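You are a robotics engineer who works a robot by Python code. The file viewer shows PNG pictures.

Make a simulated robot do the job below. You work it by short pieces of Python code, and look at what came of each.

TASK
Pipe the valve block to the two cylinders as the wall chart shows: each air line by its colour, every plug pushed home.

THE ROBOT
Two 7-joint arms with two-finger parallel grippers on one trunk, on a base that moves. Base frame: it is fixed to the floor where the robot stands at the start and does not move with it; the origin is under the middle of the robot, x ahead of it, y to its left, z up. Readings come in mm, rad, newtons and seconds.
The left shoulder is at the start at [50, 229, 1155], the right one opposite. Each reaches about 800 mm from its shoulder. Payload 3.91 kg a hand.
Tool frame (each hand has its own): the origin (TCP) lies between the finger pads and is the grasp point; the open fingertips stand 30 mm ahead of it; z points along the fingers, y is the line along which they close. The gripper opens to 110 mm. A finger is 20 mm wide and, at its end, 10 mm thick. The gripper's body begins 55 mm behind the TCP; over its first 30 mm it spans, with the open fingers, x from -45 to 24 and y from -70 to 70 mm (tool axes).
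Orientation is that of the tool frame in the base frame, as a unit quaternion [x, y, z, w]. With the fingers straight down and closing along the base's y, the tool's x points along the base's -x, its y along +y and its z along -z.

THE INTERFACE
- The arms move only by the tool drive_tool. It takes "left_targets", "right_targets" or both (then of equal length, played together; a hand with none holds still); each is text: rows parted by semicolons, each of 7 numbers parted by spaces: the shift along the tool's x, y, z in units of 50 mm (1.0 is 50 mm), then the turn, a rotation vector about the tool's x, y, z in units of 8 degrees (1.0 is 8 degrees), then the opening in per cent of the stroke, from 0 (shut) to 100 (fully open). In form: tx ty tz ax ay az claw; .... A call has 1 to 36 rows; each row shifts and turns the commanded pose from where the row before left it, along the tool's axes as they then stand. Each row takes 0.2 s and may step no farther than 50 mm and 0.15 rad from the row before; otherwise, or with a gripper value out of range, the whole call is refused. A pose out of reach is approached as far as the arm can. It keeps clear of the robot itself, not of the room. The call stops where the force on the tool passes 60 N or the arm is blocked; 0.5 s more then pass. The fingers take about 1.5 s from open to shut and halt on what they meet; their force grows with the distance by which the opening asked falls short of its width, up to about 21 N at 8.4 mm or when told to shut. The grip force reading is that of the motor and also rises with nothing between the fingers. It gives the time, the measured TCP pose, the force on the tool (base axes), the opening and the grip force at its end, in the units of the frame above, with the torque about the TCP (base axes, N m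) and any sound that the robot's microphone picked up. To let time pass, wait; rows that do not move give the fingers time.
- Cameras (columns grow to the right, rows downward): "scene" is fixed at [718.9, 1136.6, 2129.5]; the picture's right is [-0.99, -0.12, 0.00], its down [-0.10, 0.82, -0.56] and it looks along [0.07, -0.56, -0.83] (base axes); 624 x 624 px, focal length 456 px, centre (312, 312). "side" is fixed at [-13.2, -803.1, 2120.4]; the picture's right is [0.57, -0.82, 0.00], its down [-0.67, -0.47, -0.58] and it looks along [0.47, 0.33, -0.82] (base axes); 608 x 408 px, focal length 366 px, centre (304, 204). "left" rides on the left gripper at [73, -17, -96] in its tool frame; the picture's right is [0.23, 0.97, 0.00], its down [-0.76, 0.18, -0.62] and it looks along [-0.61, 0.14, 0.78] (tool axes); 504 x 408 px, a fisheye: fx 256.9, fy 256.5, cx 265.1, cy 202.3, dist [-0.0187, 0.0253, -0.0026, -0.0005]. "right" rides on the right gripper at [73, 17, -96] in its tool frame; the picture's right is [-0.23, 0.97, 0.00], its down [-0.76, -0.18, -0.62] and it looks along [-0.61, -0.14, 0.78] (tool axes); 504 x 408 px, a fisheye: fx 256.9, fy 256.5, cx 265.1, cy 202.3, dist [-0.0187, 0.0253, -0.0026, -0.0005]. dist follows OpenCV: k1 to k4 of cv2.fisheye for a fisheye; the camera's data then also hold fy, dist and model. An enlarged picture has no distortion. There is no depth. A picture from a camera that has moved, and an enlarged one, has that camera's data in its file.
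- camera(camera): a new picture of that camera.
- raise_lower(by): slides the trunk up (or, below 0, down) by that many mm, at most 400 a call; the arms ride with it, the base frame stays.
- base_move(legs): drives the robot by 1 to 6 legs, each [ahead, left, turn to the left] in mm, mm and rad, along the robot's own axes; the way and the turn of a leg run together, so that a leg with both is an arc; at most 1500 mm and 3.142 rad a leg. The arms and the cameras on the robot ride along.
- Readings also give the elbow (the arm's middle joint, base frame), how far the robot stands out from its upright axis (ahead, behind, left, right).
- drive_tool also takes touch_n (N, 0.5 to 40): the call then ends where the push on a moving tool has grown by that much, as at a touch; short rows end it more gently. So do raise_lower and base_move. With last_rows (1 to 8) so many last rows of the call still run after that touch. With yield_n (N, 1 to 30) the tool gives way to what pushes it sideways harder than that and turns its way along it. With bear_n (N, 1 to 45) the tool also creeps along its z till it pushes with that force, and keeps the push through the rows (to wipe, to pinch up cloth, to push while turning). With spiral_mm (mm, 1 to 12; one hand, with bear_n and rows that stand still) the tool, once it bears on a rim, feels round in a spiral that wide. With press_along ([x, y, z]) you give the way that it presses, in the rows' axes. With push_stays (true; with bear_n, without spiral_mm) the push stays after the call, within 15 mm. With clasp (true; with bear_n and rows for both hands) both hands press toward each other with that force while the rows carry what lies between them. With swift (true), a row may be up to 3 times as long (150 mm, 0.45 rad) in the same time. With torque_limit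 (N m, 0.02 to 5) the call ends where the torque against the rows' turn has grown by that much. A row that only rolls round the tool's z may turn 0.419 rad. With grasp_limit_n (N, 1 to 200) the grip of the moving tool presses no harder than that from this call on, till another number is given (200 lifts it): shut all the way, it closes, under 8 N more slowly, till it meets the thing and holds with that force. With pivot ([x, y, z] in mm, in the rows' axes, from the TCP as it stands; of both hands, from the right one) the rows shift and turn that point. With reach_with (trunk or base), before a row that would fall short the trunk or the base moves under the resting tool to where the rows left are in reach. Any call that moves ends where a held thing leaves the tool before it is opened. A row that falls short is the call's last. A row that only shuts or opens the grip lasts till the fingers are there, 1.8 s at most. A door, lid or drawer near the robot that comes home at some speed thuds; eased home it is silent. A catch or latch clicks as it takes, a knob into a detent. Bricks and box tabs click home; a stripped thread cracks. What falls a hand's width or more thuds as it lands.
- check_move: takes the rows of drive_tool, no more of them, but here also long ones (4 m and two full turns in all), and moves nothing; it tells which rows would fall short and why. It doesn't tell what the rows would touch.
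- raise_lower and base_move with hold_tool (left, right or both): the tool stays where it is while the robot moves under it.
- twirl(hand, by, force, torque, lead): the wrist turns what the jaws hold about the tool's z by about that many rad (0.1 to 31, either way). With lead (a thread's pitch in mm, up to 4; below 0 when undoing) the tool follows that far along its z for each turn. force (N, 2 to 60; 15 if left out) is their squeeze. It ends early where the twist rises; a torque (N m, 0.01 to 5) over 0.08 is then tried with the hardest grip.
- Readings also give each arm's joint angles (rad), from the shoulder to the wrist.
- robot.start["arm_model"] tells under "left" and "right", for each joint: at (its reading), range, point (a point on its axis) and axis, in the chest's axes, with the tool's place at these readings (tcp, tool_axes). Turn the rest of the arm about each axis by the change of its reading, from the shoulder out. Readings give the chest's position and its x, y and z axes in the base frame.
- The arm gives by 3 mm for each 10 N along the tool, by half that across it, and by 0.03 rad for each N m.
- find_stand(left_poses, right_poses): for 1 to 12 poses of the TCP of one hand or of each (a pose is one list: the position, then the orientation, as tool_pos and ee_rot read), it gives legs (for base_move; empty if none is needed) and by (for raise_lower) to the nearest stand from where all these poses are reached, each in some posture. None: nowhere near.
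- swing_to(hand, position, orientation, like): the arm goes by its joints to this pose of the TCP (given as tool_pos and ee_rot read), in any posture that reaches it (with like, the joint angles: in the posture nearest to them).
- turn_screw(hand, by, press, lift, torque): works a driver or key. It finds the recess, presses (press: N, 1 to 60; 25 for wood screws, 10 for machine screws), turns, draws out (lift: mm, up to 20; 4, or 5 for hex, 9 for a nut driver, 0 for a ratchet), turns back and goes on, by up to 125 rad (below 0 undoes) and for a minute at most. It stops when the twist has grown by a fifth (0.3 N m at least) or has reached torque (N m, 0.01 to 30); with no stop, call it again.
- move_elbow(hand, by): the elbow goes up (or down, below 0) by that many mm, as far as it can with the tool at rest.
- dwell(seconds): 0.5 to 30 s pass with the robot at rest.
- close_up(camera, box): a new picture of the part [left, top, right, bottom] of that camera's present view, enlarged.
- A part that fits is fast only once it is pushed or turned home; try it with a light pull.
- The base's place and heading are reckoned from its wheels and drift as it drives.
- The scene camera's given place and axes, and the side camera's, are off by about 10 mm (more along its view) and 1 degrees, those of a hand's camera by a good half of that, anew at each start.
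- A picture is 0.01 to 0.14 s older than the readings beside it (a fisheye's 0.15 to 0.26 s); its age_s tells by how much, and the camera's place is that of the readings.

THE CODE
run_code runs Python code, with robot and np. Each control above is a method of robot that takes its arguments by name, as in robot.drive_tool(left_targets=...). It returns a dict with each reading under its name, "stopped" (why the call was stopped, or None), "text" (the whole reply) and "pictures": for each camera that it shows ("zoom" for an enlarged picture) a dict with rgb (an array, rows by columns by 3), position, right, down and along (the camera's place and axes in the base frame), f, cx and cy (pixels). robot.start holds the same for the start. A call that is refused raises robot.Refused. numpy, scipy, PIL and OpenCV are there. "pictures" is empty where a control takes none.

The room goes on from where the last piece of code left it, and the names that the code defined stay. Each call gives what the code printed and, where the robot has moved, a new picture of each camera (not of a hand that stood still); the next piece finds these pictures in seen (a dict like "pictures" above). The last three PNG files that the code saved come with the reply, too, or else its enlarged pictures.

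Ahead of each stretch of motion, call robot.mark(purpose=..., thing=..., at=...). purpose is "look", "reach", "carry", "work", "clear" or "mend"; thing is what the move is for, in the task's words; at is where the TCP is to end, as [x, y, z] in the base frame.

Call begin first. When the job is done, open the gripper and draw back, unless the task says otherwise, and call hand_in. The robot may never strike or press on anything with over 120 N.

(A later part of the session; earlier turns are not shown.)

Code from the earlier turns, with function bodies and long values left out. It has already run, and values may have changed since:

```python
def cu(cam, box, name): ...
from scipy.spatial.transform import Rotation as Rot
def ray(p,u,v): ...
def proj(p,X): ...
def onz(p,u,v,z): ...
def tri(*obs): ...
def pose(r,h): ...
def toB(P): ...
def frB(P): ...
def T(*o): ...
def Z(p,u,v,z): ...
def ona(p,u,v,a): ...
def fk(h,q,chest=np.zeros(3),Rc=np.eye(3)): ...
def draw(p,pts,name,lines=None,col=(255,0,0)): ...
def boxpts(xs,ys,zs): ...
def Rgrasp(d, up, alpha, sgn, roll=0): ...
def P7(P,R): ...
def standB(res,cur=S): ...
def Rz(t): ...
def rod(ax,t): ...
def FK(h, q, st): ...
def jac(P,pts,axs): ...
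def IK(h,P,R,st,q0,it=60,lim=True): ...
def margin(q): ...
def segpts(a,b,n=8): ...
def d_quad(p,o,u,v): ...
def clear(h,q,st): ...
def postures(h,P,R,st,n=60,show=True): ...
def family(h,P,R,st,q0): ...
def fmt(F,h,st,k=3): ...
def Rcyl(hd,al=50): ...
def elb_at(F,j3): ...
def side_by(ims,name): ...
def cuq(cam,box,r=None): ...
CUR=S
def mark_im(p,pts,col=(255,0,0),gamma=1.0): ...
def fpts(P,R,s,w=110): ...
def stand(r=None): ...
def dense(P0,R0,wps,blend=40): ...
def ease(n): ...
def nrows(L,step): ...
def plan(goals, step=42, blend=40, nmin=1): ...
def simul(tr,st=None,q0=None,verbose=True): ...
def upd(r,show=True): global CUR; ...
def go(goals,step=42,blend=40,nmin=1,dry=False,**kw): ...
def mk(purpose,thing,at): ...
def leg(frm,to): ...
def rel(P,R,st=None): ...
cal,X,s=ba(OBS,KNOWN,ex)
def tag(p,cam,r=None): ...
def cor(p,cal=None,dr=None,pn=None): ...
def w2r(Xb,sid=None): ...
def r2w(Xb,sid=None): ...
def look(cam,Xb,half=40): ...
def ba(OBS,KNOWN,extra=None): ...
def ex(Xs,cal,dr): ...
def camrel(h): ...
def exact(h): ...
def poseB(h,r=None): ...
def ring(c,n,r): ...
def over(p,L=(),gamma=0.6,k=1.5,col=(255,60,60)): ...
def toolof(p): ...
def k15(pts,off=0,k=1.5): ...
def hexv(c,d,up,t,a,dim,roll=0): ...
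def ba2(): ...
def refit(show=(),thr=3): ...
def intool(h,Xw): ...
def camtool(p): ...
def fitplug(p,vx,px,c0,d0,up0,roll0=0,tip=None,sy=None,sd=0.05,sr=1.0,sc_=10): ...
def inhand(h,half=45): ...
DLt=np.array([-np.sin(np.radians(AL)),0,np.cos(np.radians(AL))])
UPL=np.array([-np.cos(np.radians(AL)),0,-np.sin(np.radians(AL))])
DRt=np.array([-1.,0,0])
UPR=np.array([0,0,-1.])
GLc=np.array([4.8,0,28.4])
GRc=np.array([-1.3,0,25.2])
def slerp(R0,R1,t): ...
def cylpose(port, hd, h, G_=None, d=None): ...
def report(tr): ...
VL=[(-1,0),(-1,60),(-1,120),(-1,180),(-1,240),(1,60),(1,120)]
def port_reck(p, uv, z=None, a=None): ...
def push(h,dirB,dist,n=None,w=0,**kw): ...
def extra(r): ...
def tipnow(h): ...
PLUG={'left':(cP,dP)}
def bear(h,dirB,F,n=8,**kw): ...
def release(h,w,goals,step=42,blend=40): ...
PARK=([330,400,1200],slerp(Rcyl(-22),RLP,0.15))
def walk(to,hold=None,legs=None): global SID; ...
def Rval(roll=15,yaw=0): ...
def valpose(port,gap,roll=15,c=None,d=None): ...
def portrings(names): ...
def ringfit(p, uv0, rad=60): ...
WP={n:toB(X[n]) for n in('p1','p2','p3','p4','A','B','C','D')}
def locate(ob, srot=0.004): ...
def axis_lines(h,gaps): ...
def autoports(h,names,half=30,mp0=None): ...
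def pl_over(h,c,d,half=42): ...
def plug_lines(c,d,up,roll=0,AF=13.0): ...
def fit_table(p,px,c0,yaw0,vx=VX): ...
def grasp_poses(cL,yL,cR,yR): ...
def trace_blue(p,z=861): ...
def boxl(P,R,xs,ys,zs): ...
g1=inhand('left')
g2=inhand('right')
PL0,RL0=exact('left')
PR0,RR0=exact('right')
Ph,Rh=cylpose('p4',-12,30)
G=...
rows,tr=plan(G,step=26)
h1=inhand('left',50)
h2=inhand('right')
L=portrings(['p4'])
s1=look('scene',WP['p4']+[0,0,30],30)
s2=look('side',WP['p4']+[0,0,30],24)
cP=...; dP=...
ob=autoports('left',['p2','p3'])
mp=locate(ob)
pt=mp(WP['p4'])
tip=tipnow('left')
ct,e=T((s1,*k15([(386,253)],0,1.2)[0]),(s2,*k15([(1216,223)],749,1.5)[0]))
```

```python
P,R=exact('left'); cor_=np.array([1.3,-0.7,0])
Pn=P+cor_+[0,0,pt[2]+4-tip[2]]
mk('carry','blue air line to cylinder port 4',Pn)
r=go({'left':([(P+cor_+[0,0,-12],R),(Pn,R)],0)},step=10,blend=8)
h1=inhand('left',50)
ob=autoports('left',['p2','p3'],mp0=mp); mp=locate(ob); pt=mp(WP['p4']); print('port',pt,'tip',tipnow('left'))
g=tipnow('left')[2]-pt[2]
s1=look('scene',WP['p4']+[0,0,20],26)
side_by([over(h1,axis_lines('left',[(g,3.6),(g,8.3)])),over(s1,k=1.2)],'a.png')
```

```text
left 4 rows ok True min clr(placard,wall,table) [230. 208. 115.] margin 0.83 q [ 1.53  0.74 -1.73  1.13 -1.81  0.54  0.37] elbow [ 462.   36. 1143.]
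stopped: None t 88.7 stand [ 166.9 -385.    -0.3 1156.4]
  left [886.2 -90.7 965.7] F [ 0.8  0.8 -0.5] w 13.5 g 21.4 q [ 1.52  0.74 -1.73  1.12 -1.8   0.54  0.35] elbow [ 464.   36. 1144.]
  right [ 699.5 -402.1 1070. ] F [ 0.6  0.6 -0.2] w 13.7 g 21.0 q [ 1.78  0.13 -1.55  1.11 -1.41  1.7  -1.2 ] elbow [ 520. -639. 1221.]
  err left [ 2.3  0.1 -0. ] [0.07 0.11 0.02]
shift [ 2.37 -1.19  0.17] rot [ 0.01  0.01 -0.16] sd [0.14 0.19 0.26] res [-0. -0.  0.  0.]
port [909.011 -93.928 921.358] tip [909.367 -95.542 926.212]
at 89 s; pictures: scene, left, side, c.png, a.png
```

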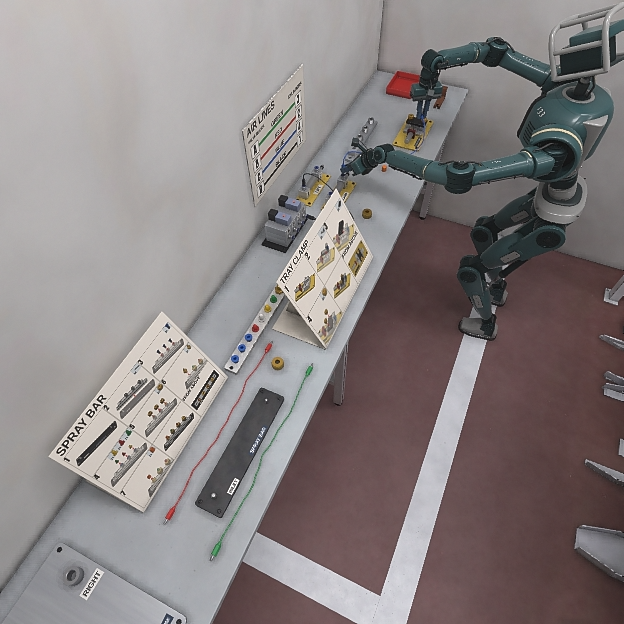

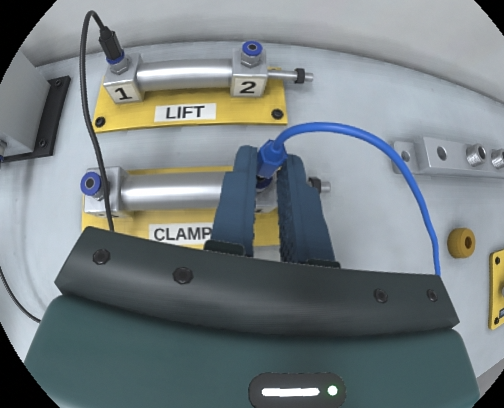

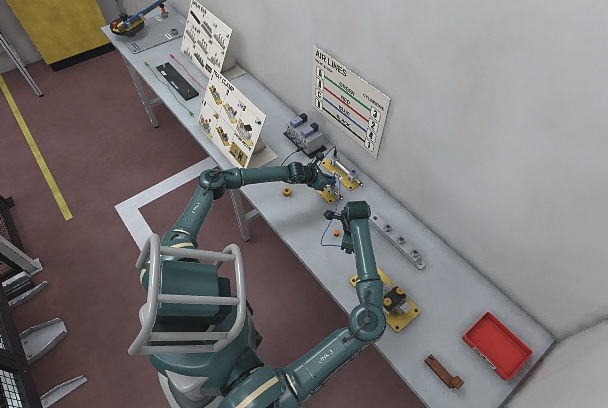

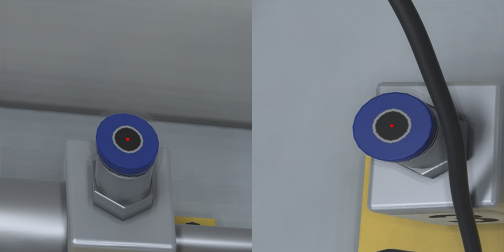

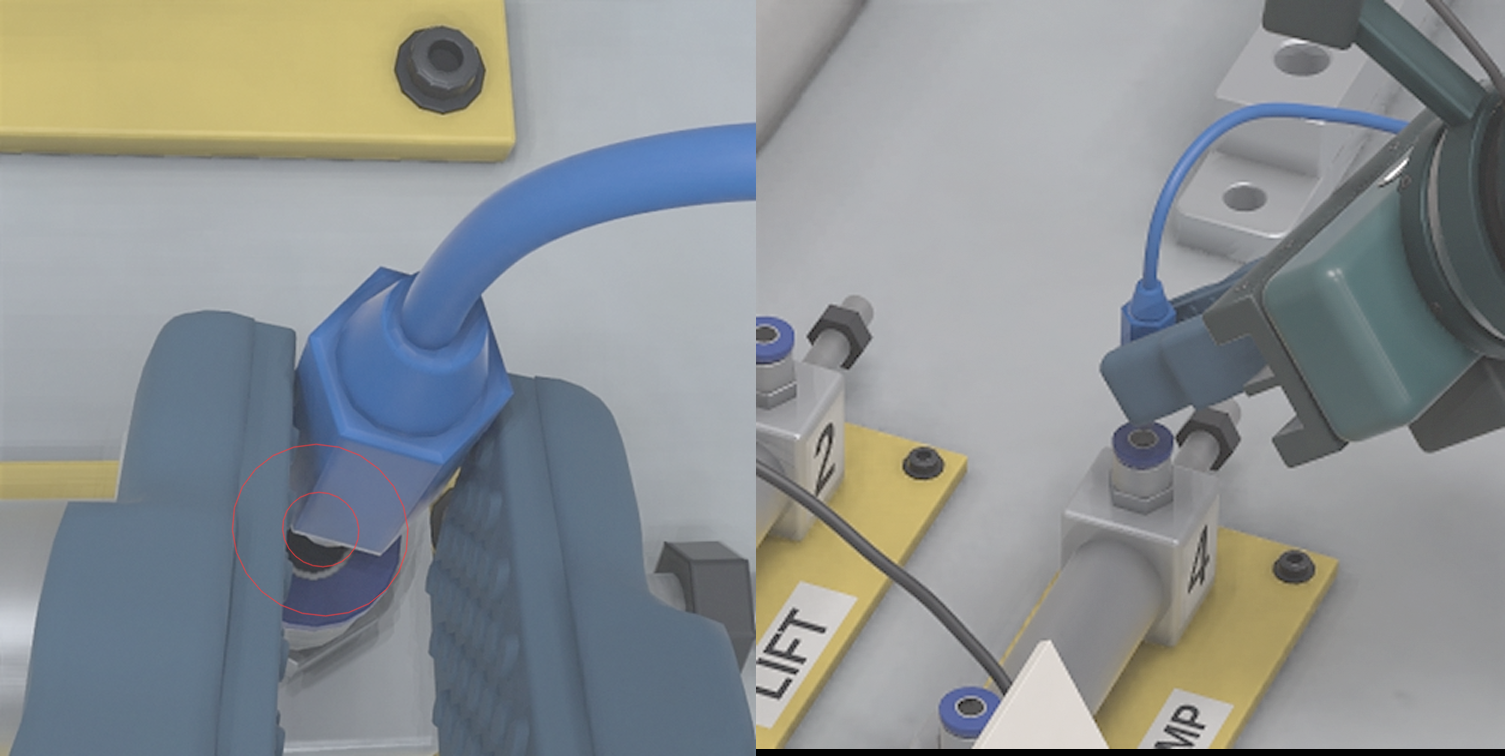

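```python
def bear(h,dirB,F,n=10,fix=None,**kw):
    P,R=exact(h); d=R.T@np.array(dirB,float); rows=['0 0 0 0 0 0 0']*n
    if fix is not None: rows[0]=' '.join('%.5f'%v for v in R.T@np.array(fix,float)/50)+' 0 0 0 0'
    r=robot.drive_tool(**{h+'_targets':'; '.join(rows)},bear_n=F,press_along=[float(v) for v in d],**kw); upd(r,False); P2,R2=exact(h)
    print('stopped:',r['stopped'],'| moved',(P2-P).round(1),'turn',np.degrees(Rot.from_matrix(R2@R.T).as_rotvec()).round(1),'F',toB(r[h+'_contact_force']).round(1),'w',r[h+'_width'])
    extra(r); return r
mk('work','blue plug into cylinder port 4',exact('left')[0]+[0,0,-18])
r=bear('left',[0,0,-1],18,n=11,fix=[-0.7,1.0,0])
print('depth',tipnow('left')-pt)
h1=inhand('left',50); side_by([over(h1)],'a.png')
```

```text
stopped: None | moved [ -2.9   0.9 -19.2] turn [-0.4 -1.4 -0.1] F [-2.8 -0.1 16.8] w 13.5
  >> heard: snap
depth [ -1.629  -0.978 -13.697]
at 91 s; pictures: scene, left, side, a.png
```

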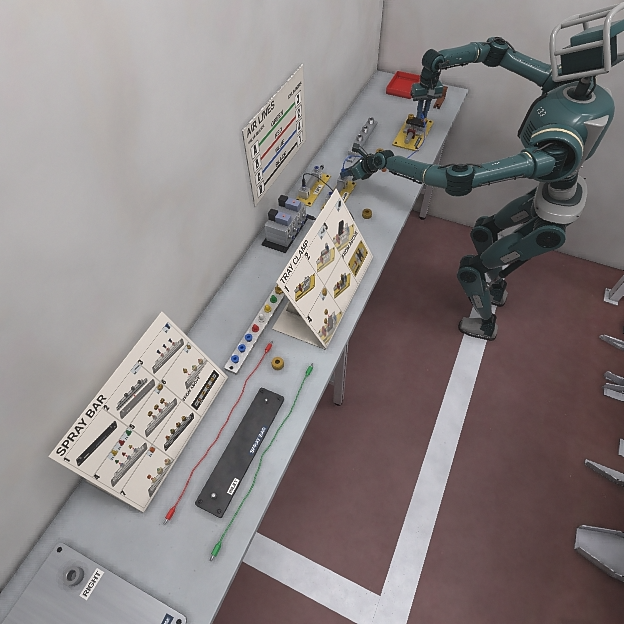

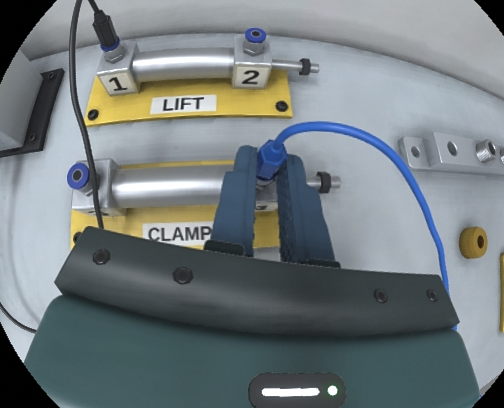

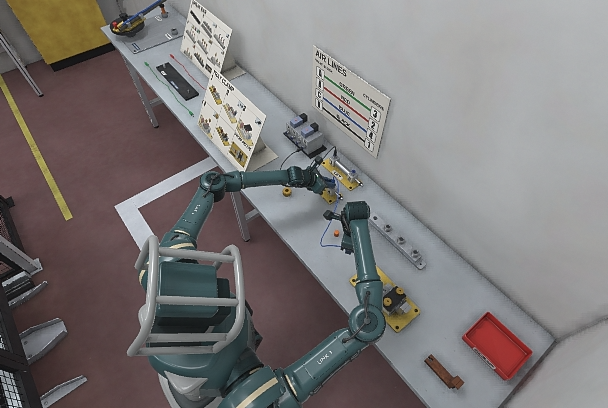

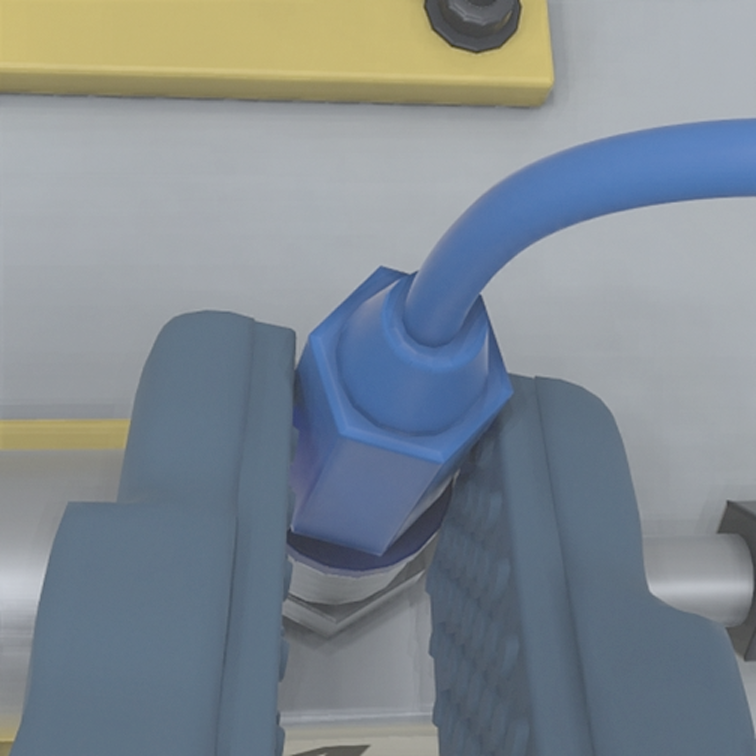

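```python
mk('work','light pull on blue plug in port 4',exact('left')[0]+[0,0,1])
r=push('left',[0,0,1],17,n=8,touch_n=22)
print('depth',tipnow('left')-pt)
h1=inhand('left',50); side_by([over(h1)],'a.png')
```

```text
stopped: None | moved [ 0.7 -0.7 -0.1] F [ 0.3 -0.4 -4.4] w 13.5
depth [ -1.911  -1.293 -14.454]
at 93 s; pictures: scene, side, a.png
```

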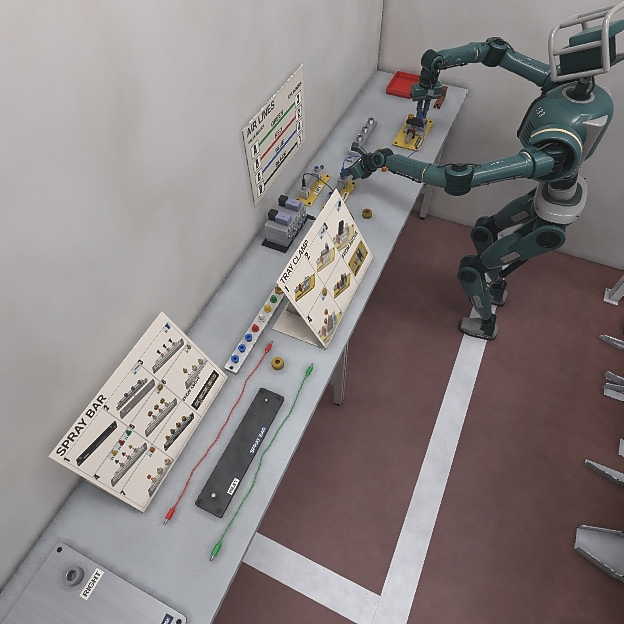

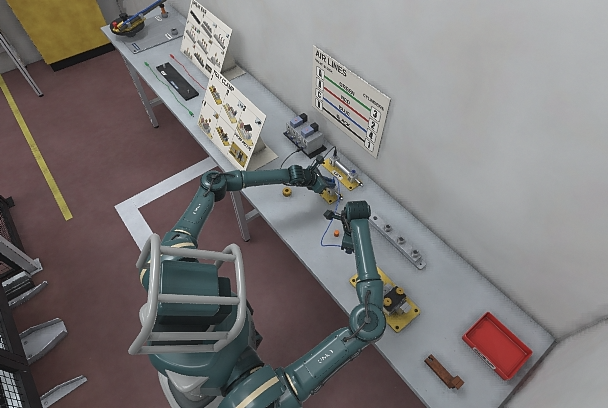

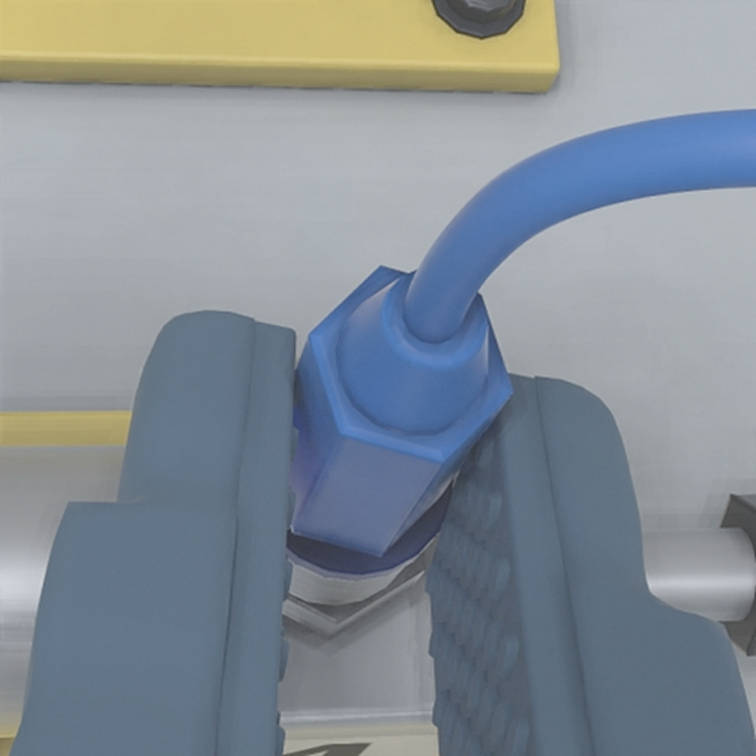

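```python
P,R=exact('left'); Pk,Rk=rel(*PARK)
mk('clear','blue plug in cylinder port 4',Pk)
G={'left':([(P-R[:,2]*50+[0,0,8],R),(P-R[:,2]*130+[0,0,15],slerp(R,Rk,0.1)),(Pk,Rk)],27)}
r=release('left',27,G,step=38)
st=(440,70,0,1156)
PR0,RR0=exact('right'); q=np.array(CUR['right_joint angles']); s0=np.array(stand()); okk=True
for t in np.linspace(0,1,8):
    q,ok=IK('right',PR0,RR0,s0+(np.array(st)-s0)*t,q); okk&=ok; print(ok,q.round(2))
s1=look('scene',WP['p4']+[0,0,20],26); side_by([over(s1,k=1.2)],'a.png')
if okk:
    mk('carry','blue air line to valve port C',PR0)
    r=walk(st,hold='right')
    k1=look('left',WP['B'],42); k2=look('left',WP['p3']+[0,-40,0],42)
    side_by([mark_im(c,list(X.values())) for c in(k1,k2)],'b.png')
```

```text
left 15 rows ok True min clr(placard,wall,table) [227. 217. 107.] margin 0.37 q [ 2.17  1.73 -1.35  2.11 -1.25  1.64 -0.09] elbow [ 194.  151. 1143.]
stopped: None t 97.3 stand [ 167.9 -386.1   -0.3 1155.3]
  left [ 499.7   13.1 1203.9] F [-0.5  0.6 -0.3] w 29.7 g 0.1 q [ 2.14  1.72 -1.32  2.1  -1.25  1.64 -0.08] elbow [ 194.  152. 1145.]
  right [ 700.4 -401.2 1071. ] F [-0.1  0.2  0.1] w 13.7 g 21.0 q [ 1.78  0.13 -1.55  1.11 -1.41  1.7  -1.2 ] elbow [ 520. -639. 1221.]
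True [ 1.78  0.13 -1.55  1.12 -1.41  1.7  -1.19]
True [ 1.78  0.4  -1.54  1.47 -1.39  1.7  -1.1 ]
True [ 1.79  0.64 -1.52  1.73 -1.37  1.71 -1.08]
True [ 1.8   0.89 -1.51  1.93 -1.35  1.74 -1.13]
True [ 1.82  1.14 -1.49  2.07 -1.34  1.78 -1.23]
True [ 1.83  1.4  -1.47  2.15 -1.33  1.84 -1.4 ]
True [ 1.85  1.63 -1.46  2.16 -1.36  1.9  -1.62]
True [ 1.87  1.83 -1.44  2.1  -1.41  1.97 -1.88]
stopped: None t 108.5 stand [ 434.4   67.6   -0.2 1153.1]
  left [ 767.5  468.1 1204.3] F [-0.7 -0.  -0.4] w 29.7 g 0.1 q [ 2.15  1.71 -1.31  2.1  -1.25  1.65 -0.08] elbow [ 462.  605. 1146.]
  right [ 694.9 -404.6 1070. ] F [ 0.8 -0.4  0.3] w 13.7 g 21.3 q [ 1.8   1.82 -1.37  2.09 -1.4   1.96 -1.88] elbow [ 426. -466. 1145.]
[367.0, 295.0, 597.0, 591.0]
at 109 s; pictures: scene, right, left, side, a.png, b.png
```

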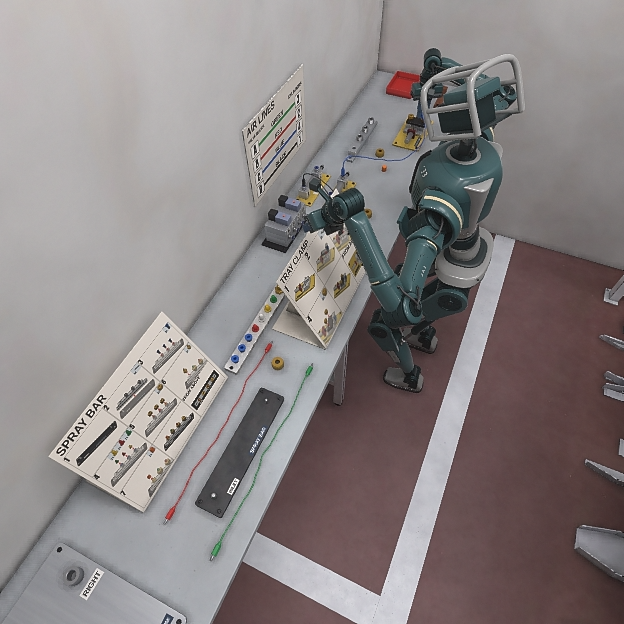

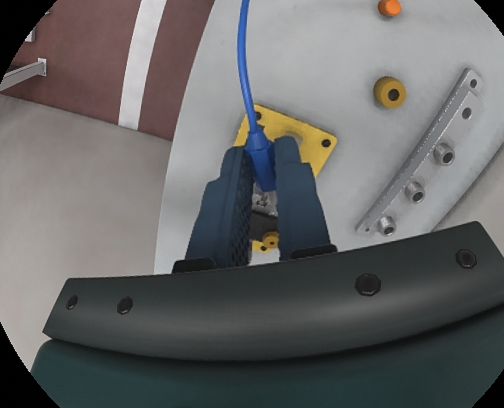

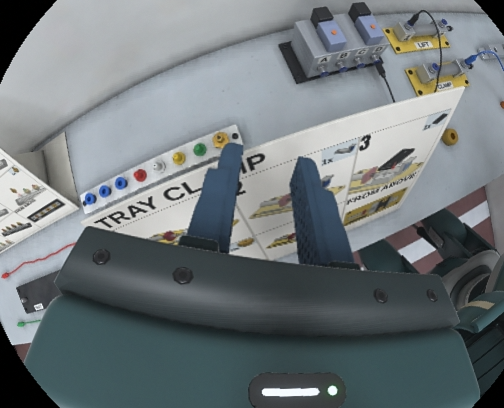

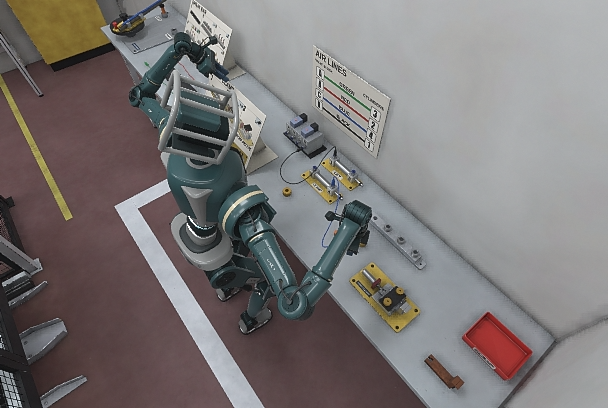

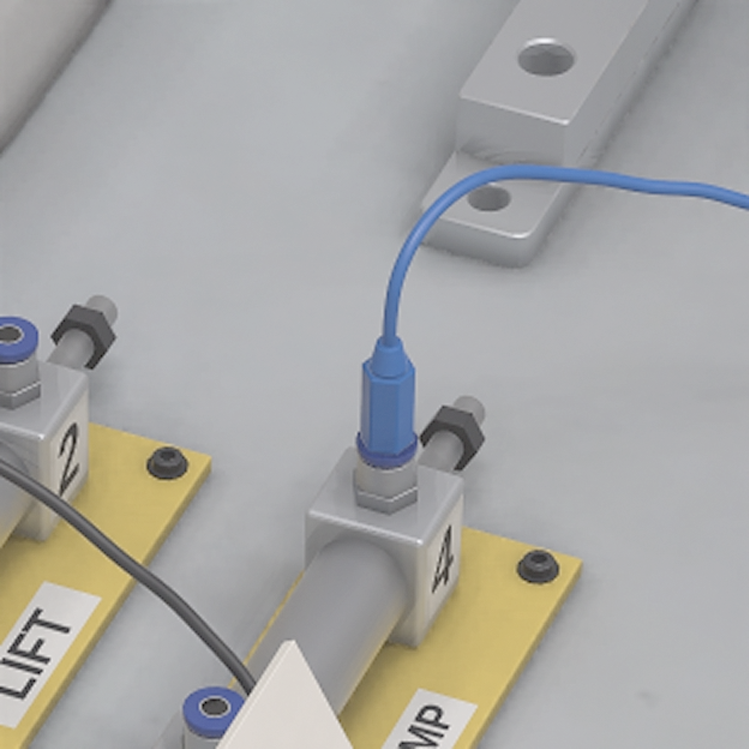

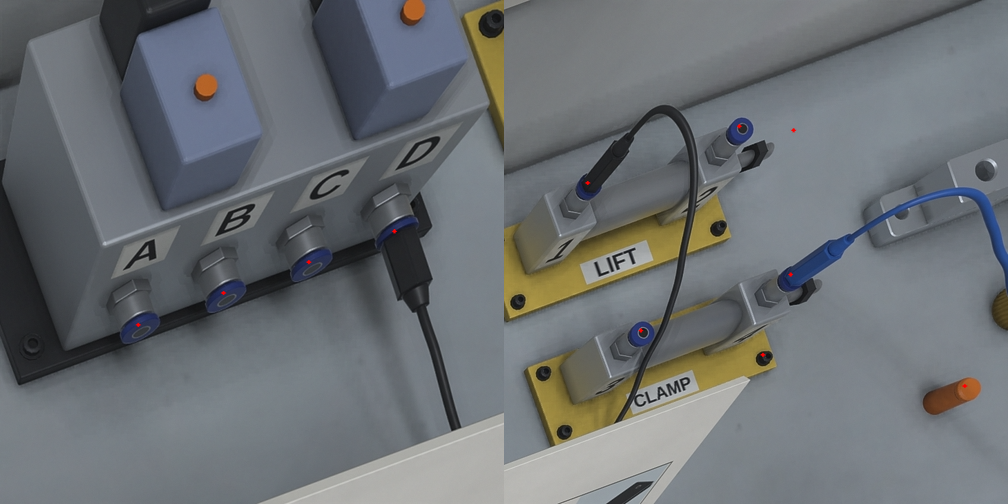

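```python
h2=inhand('right')
cR_,dR_,uR_=fitplug(h2,[(-1,0),(-1,60),(-1,120),(-1,180),(1,60),(1,120),(1,180)],k15([(1219,222),(1157,283),(1029,308),(976,269),(1233,612),(1121,634),(1071,586)],756),GRc,DRt,UPR,sy=0.3,sc_=1.5,sd=0.01)
PLUG['right']=(cR_,dR_)
ob=autoports('left',['A','B','C','p2','p3'],half=20)
def tiltR(R,deg): return Rot.from_rotvec([0,-np.radians(deg),0]).as_matrix()@R
Pv,Rv=valpose('C',22,c=cR_,d=dR_)
Pv=Pv+[1,-3,0]
for zz,tl,aa in((1180,15,750),(1200,22,770),(1170,10,740)):
    G={'right':([([aa-20,-300,zz-30],tiltR(Rval(0,-35),tl)),([aa,-120,zz],tiltR(Rval(0,-5),tl)),([aa,50,zz-40],tiltR(Rval(5,10),tl*.6)),([835,150,1020],Rval(12,8)),(Pv-[15,5,-15],Rv),(Pv,Rv)],0)}
    rows,tr=plan(G,step=32); simul(tr); print(robot.check_move(**rows)['text'],[int(np.linalg.norm(p+r_@[20,0,25]-[904,-95,955])) for p,r_ in tr['right']])
side_by([over(h2)],'a.png')
```

```text
plug in tool [-2.12  0.13 24.79] dir [-1.    -0.006 -0.011] alpha 90.6 roll 0.7 rms 0.53
right 27 rows ok True min clr(placard,wall,table) [ 32. 138. 111.] margin 0.05 q [ 1.48 -0.02 -1.59  1.26 -1.56  1.28 -1.89] elbow [ 792. -137. 1125.]
every row is in reach [370, 357, 342, 328, 315, 302, 288, 276, 267, 261, 256, 252, 250, 251, 256, 262, 264, 260, 255, 254, 256, 261, 268, 277, 287, 296, 300]
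right 28 rows ok True min clr(placard,wall,table) [ 32. 138. 111.] margin 0.05 q [ 1.48 -0.02 -1.58  1.26 -1.57  1.29 -1.89] elbow [ 792. -137. 1123.]
every row is in reach [371, 358, 344, 331, 321, 310, 297, 284, 273, 265, 260, 255, 252, 250, 251, 256, 262, 262, 258, 253, 253, 256, 261, 268, 276, 287, 296, 300]
right 27 rows ok True min clr(placard,wall,table) [ 32. 138. 111.] margin 0.03 q [ 1.48 -0.02 -1.59  1.26 -1.56  1.28 -1.89] elbow [ 792. -137. 1126.]
every row is in reach [370, 357, 341, 328, 314, 300, 287, 276, 268, 262, 257, 254, 252, 254, 259, 265, 266, 262, 257, 255, 257, 262, 269, 277, 287, 296, 300]
at 109 s; pictures: scene, side, c.png, a.png
```

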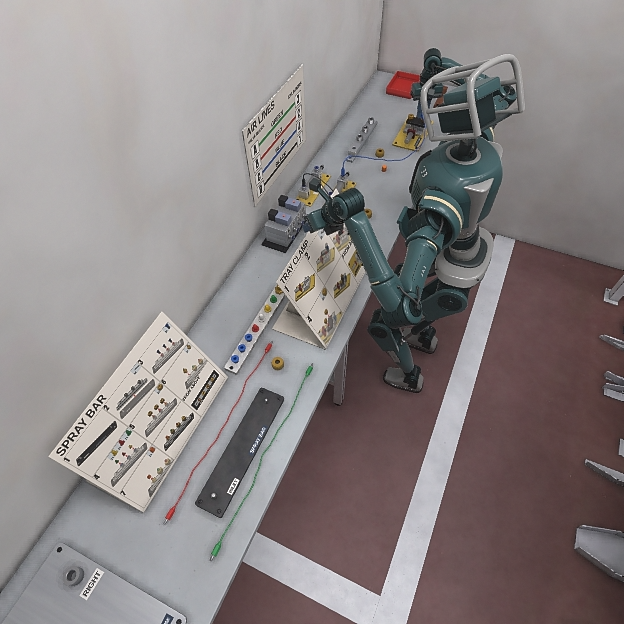

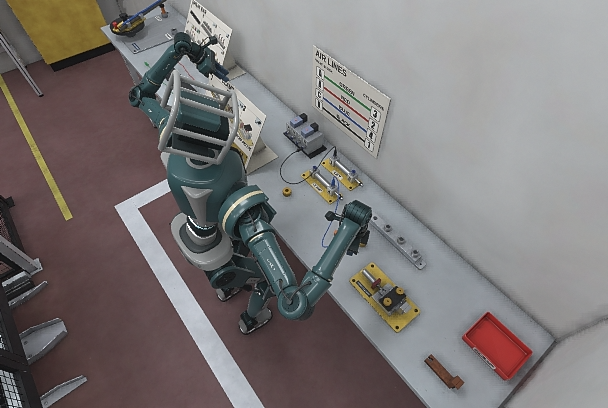

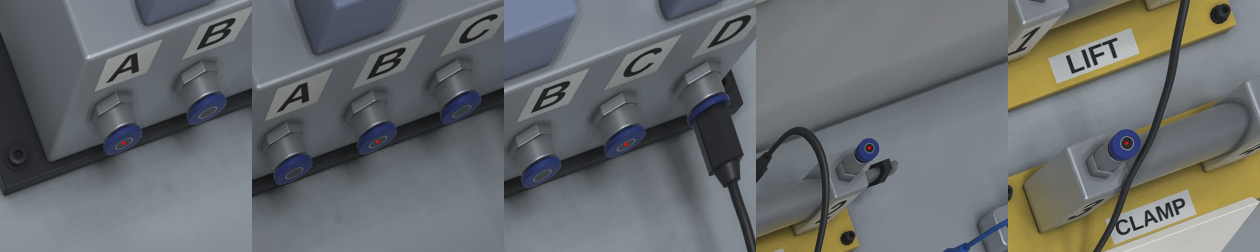

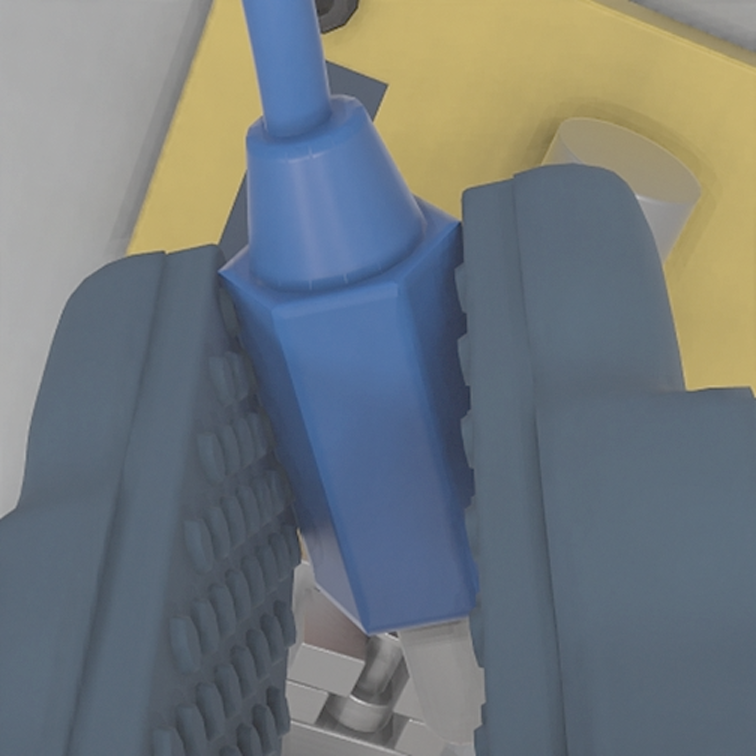

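```python
zz,tl,aa=1180,15,750
G={'right':([([aa-20,-300,zz-30],tiltR(Rval(0,-35),tl)),([aa,-120,zz],tiltR(Rval(0,-5),tl)),([aa+5,40,zz-40],tiltR(Rval(5,10),tl*.6)),([855,140,1020],Rval(12,8)),(Pv-[10,4,-18],Rv),(Pv,Rv)],0)}
mk('carry','blue air line to valve port C',Pv)
r=go(G,step=30)
h2=look('right',r2w(tipnow('right')+[8,0,0]),55)
ob=autoports('right',['A','B','p3'])
side_by([over(h2,axis_lines('right',[(22,3.6),(22,8.3)]))],'a.png')
```

```text
right 28 rows ok True min clr(placard,wall,table) [ 36. 138. 111.] margin 0.05 q [ 1.48 -0.02 -1.58  1.26 -1.57  1.29 -1.89] elbow [ 792. -137. 1124.]
stopped: None t 114.6 stand [ 434.8   68.3   -0.2 1150.6]
  left [ 767.4  468.3 1204.3] F [-0.7  0.3 -0.4] w 29.7 g 0.0 q [ 2.15  1.71 -1.31  2.09 -1.25  1.65 -0.08] elbow [ 466.  609. 1142.]
  right [894.2 193.7 928.3] F [ 0.7 -0.4  0.2] w 13.7 g 21.5 q [ 1.51 -0.01 -1.61  1.27 -1.54  1.27 -1.88] elbow [ 794. -141. 1131.]
  err right [-1.2  0.6  0.1] [ 0.01 -0.12 -0.06]
at 115 s; pictures: scene, right, side, c.png, a.png
```

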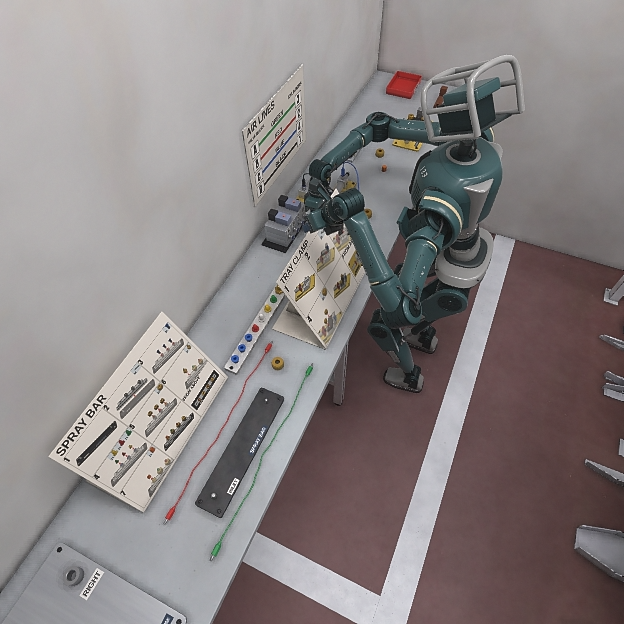

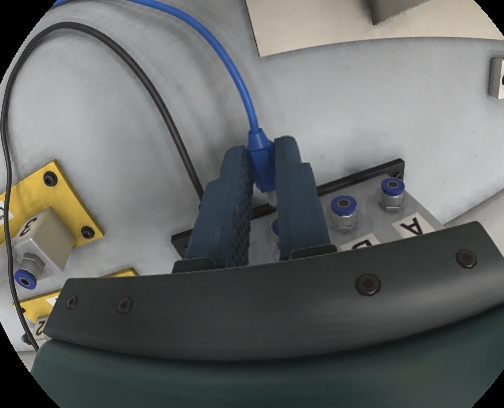

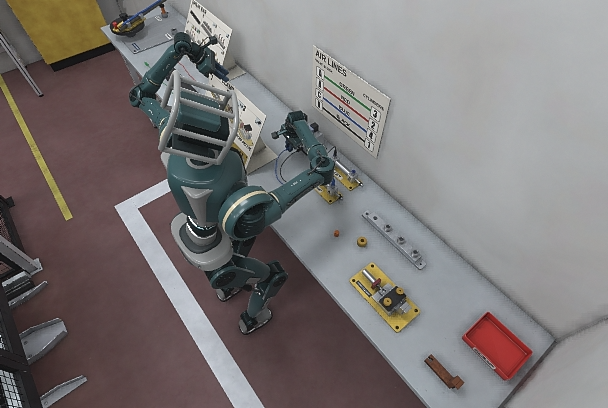

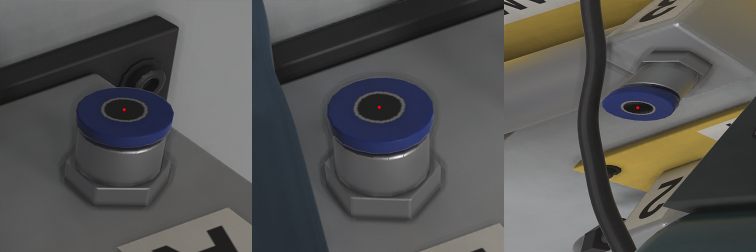

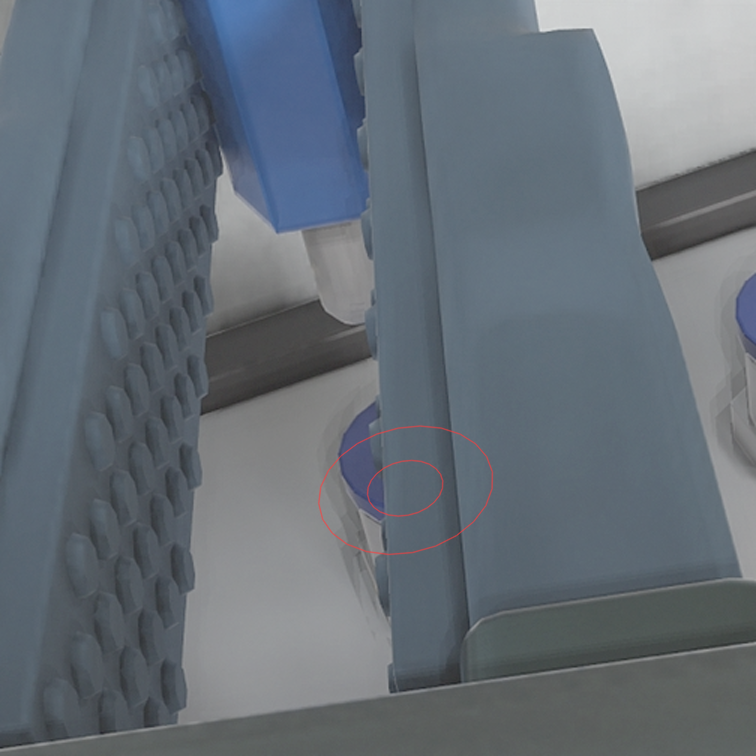

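```python
mp=locate(ob); Cp=mp(WP['C']); print('C',Cp,'tip',tipnow('right'),exact('right')[1]@dR_)
mp2=locate(ob[:2]); print(mp2(WP['C']))
P,R=exact('right'); dl=Cp-tipnow('right')+[-0.5,-0.5,0.3]
if np.abs(dl[1:]).max()<6:
    mk('carry','blue air line to valve port C',P+dl-[4,0,0])
    r=go({'right':([(P+dl-[10,0,0],R),(P+dl-[4,0,0],R)],0)},step=6,blend=4)
    ob=autoports('right',['A','B','p3'],mp0=mp); mp=locate(ob); Cp=mp(WP['C']); print('C',Cp,'tip',tipnow('right'))
    g=Cp[0]-tipnow('right')[0]
    h2=look('right',r2w(tipnow('right')),45); side_by([over(h2,axis_lines('right',[(-1.5,3),(g,3.6),(g,8.3)]))],'a.png')
```

```text
shift [-4.27  0.87  0.  ] rot [0.24 0.   0.2 ] sd [0.13 0.19 0.13] res [-0.5 -0.4  0.5  0.3 -0.1 -0. ]
C [939.706 203.58  904.262] tip [921.895 200.22  904.374] [ 1.    -0.001  0.002]
shift [-5.19  0.61  0.86] rot [ 0.03 -0.   -0.14] sd [0.46 0.32 0.49] res [-0.1 -0.1  0.   0.1]
[938.843 203.23  905.021]
right 4 rows ok True min clr(placard,wall,table) [ 44. 127. 111.] margin 0.36 q [ 1.5  -0.04 -1.6   1.2  -1.53  1.27 -1.93] elbow [ 792. -129. 1129.]
stopped: None t 115.7 stand [ 434.9   68.4   -0.2 1150.6]
  left [ 767.5  468.4 1204.2] F [-0.7 -0.7  0. ] w 29.7 g 0.0 q [ 2.15  1.71 -1.31  2.09 -1.25  1.65 -0.08] elbow [ 466.  609. 1142.]
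  right [909.4 196.5 929.1] F [-0.3  0.  -0.2] w 13.7 g 21.3 q [ 1.5  -0.04 -1.6   1.19 -1.52  1.28 -1.93] elbow [ 791. -130. 1132.]
  err right [ 1.9 -0.   0.6] [-0.07  0.12  0.01]
shift [-1.48  0.68  0.41] rot [0.15 0.04 0.27] sd [0.12 0.18 0.13] res [-0.5 -0.7  0.4  0.7 -0.1 -0.2]
C [942.469 203.397 904.634] tip [937.042 203.051 905.142]
at 116 s; pictures: scene, right, side, c.png, a.png
```

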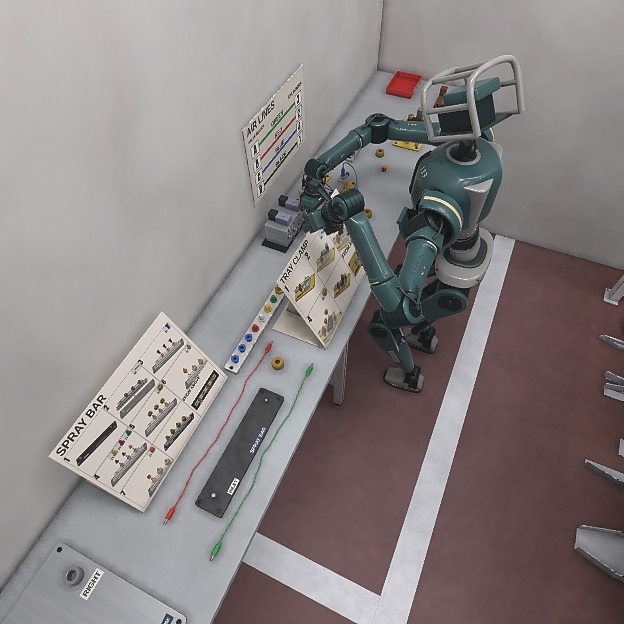

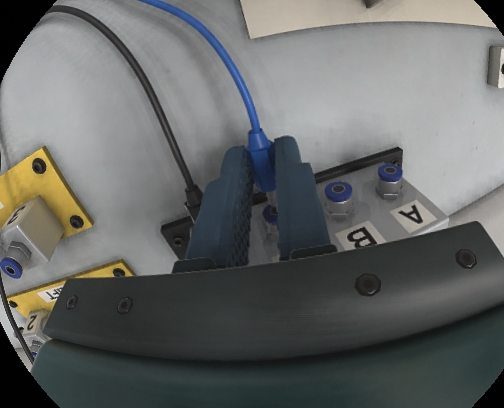

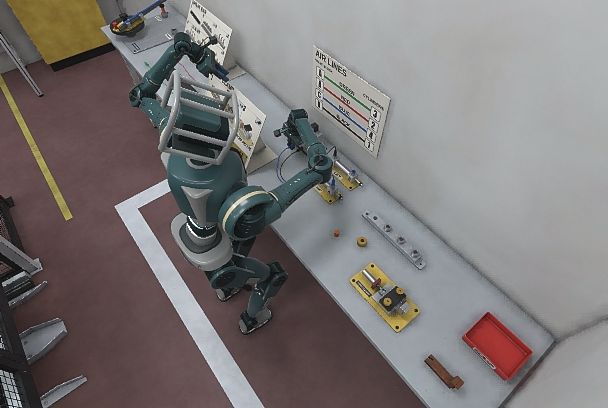

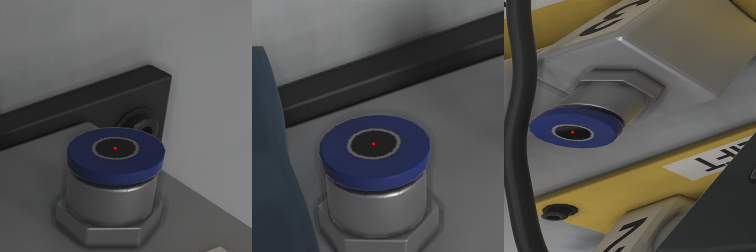

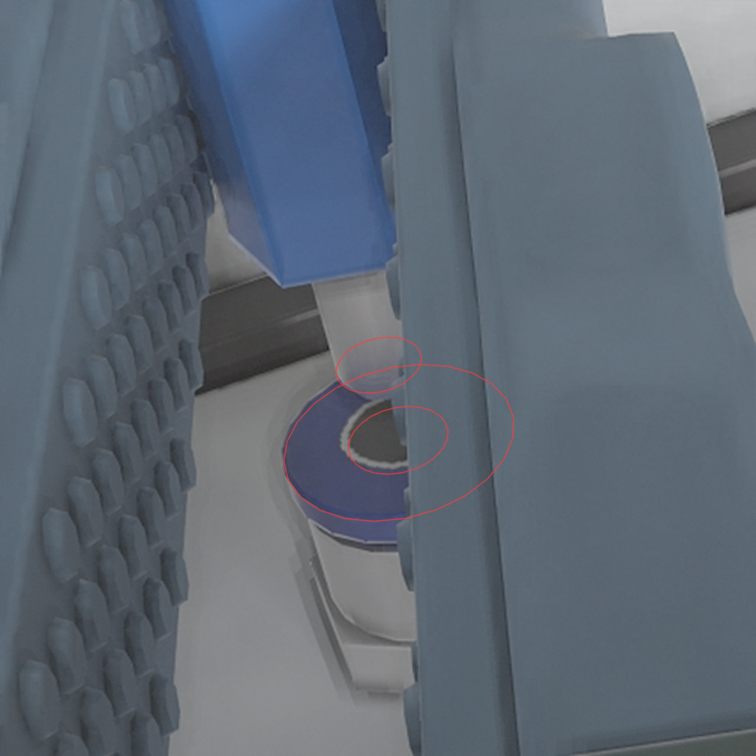

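```python
mk('work','blue plug into valve port C',exact('right')[0]+[18,0,0])
r=bear('right',[1,0,0],18,n=11,fix=[0,-0.3,-0.3])
print('depth',tipnow('right')-Cp)
h2=look('right',r2w(tipnow('right')-[14,0,0]),45); i1=over(h2)
if 'snap' in r['text']:
    mk('work','light pull on blue plug in port C',exact('right')[0]-[1,0,0])
    r=push('right',[-1,0,0],13.5,n=7,touch_n=23)
    print('depth',tipnow('right')-Cp)
h2=look('right',r2w(tipnow('right')-[14,0,0]),45); side_by([i1,over(h2)],'a.png')
```

```text
stopped: None | moved [17.7 -0.7  0.4] turn [-0.3  1.2  0.4] F [-17.3  -3.9   0.9] w 13.7
  >> heard: snap
depth [11.779 -0.984  0.339]
stopped: None | moved [-1.3  0.1 -0.5] F [ 8.2  4.7 -0.7] w 13.7
depth [11.161 -1.008  0.636]
at 120 s; pictures: scene, right, side, a.png
```

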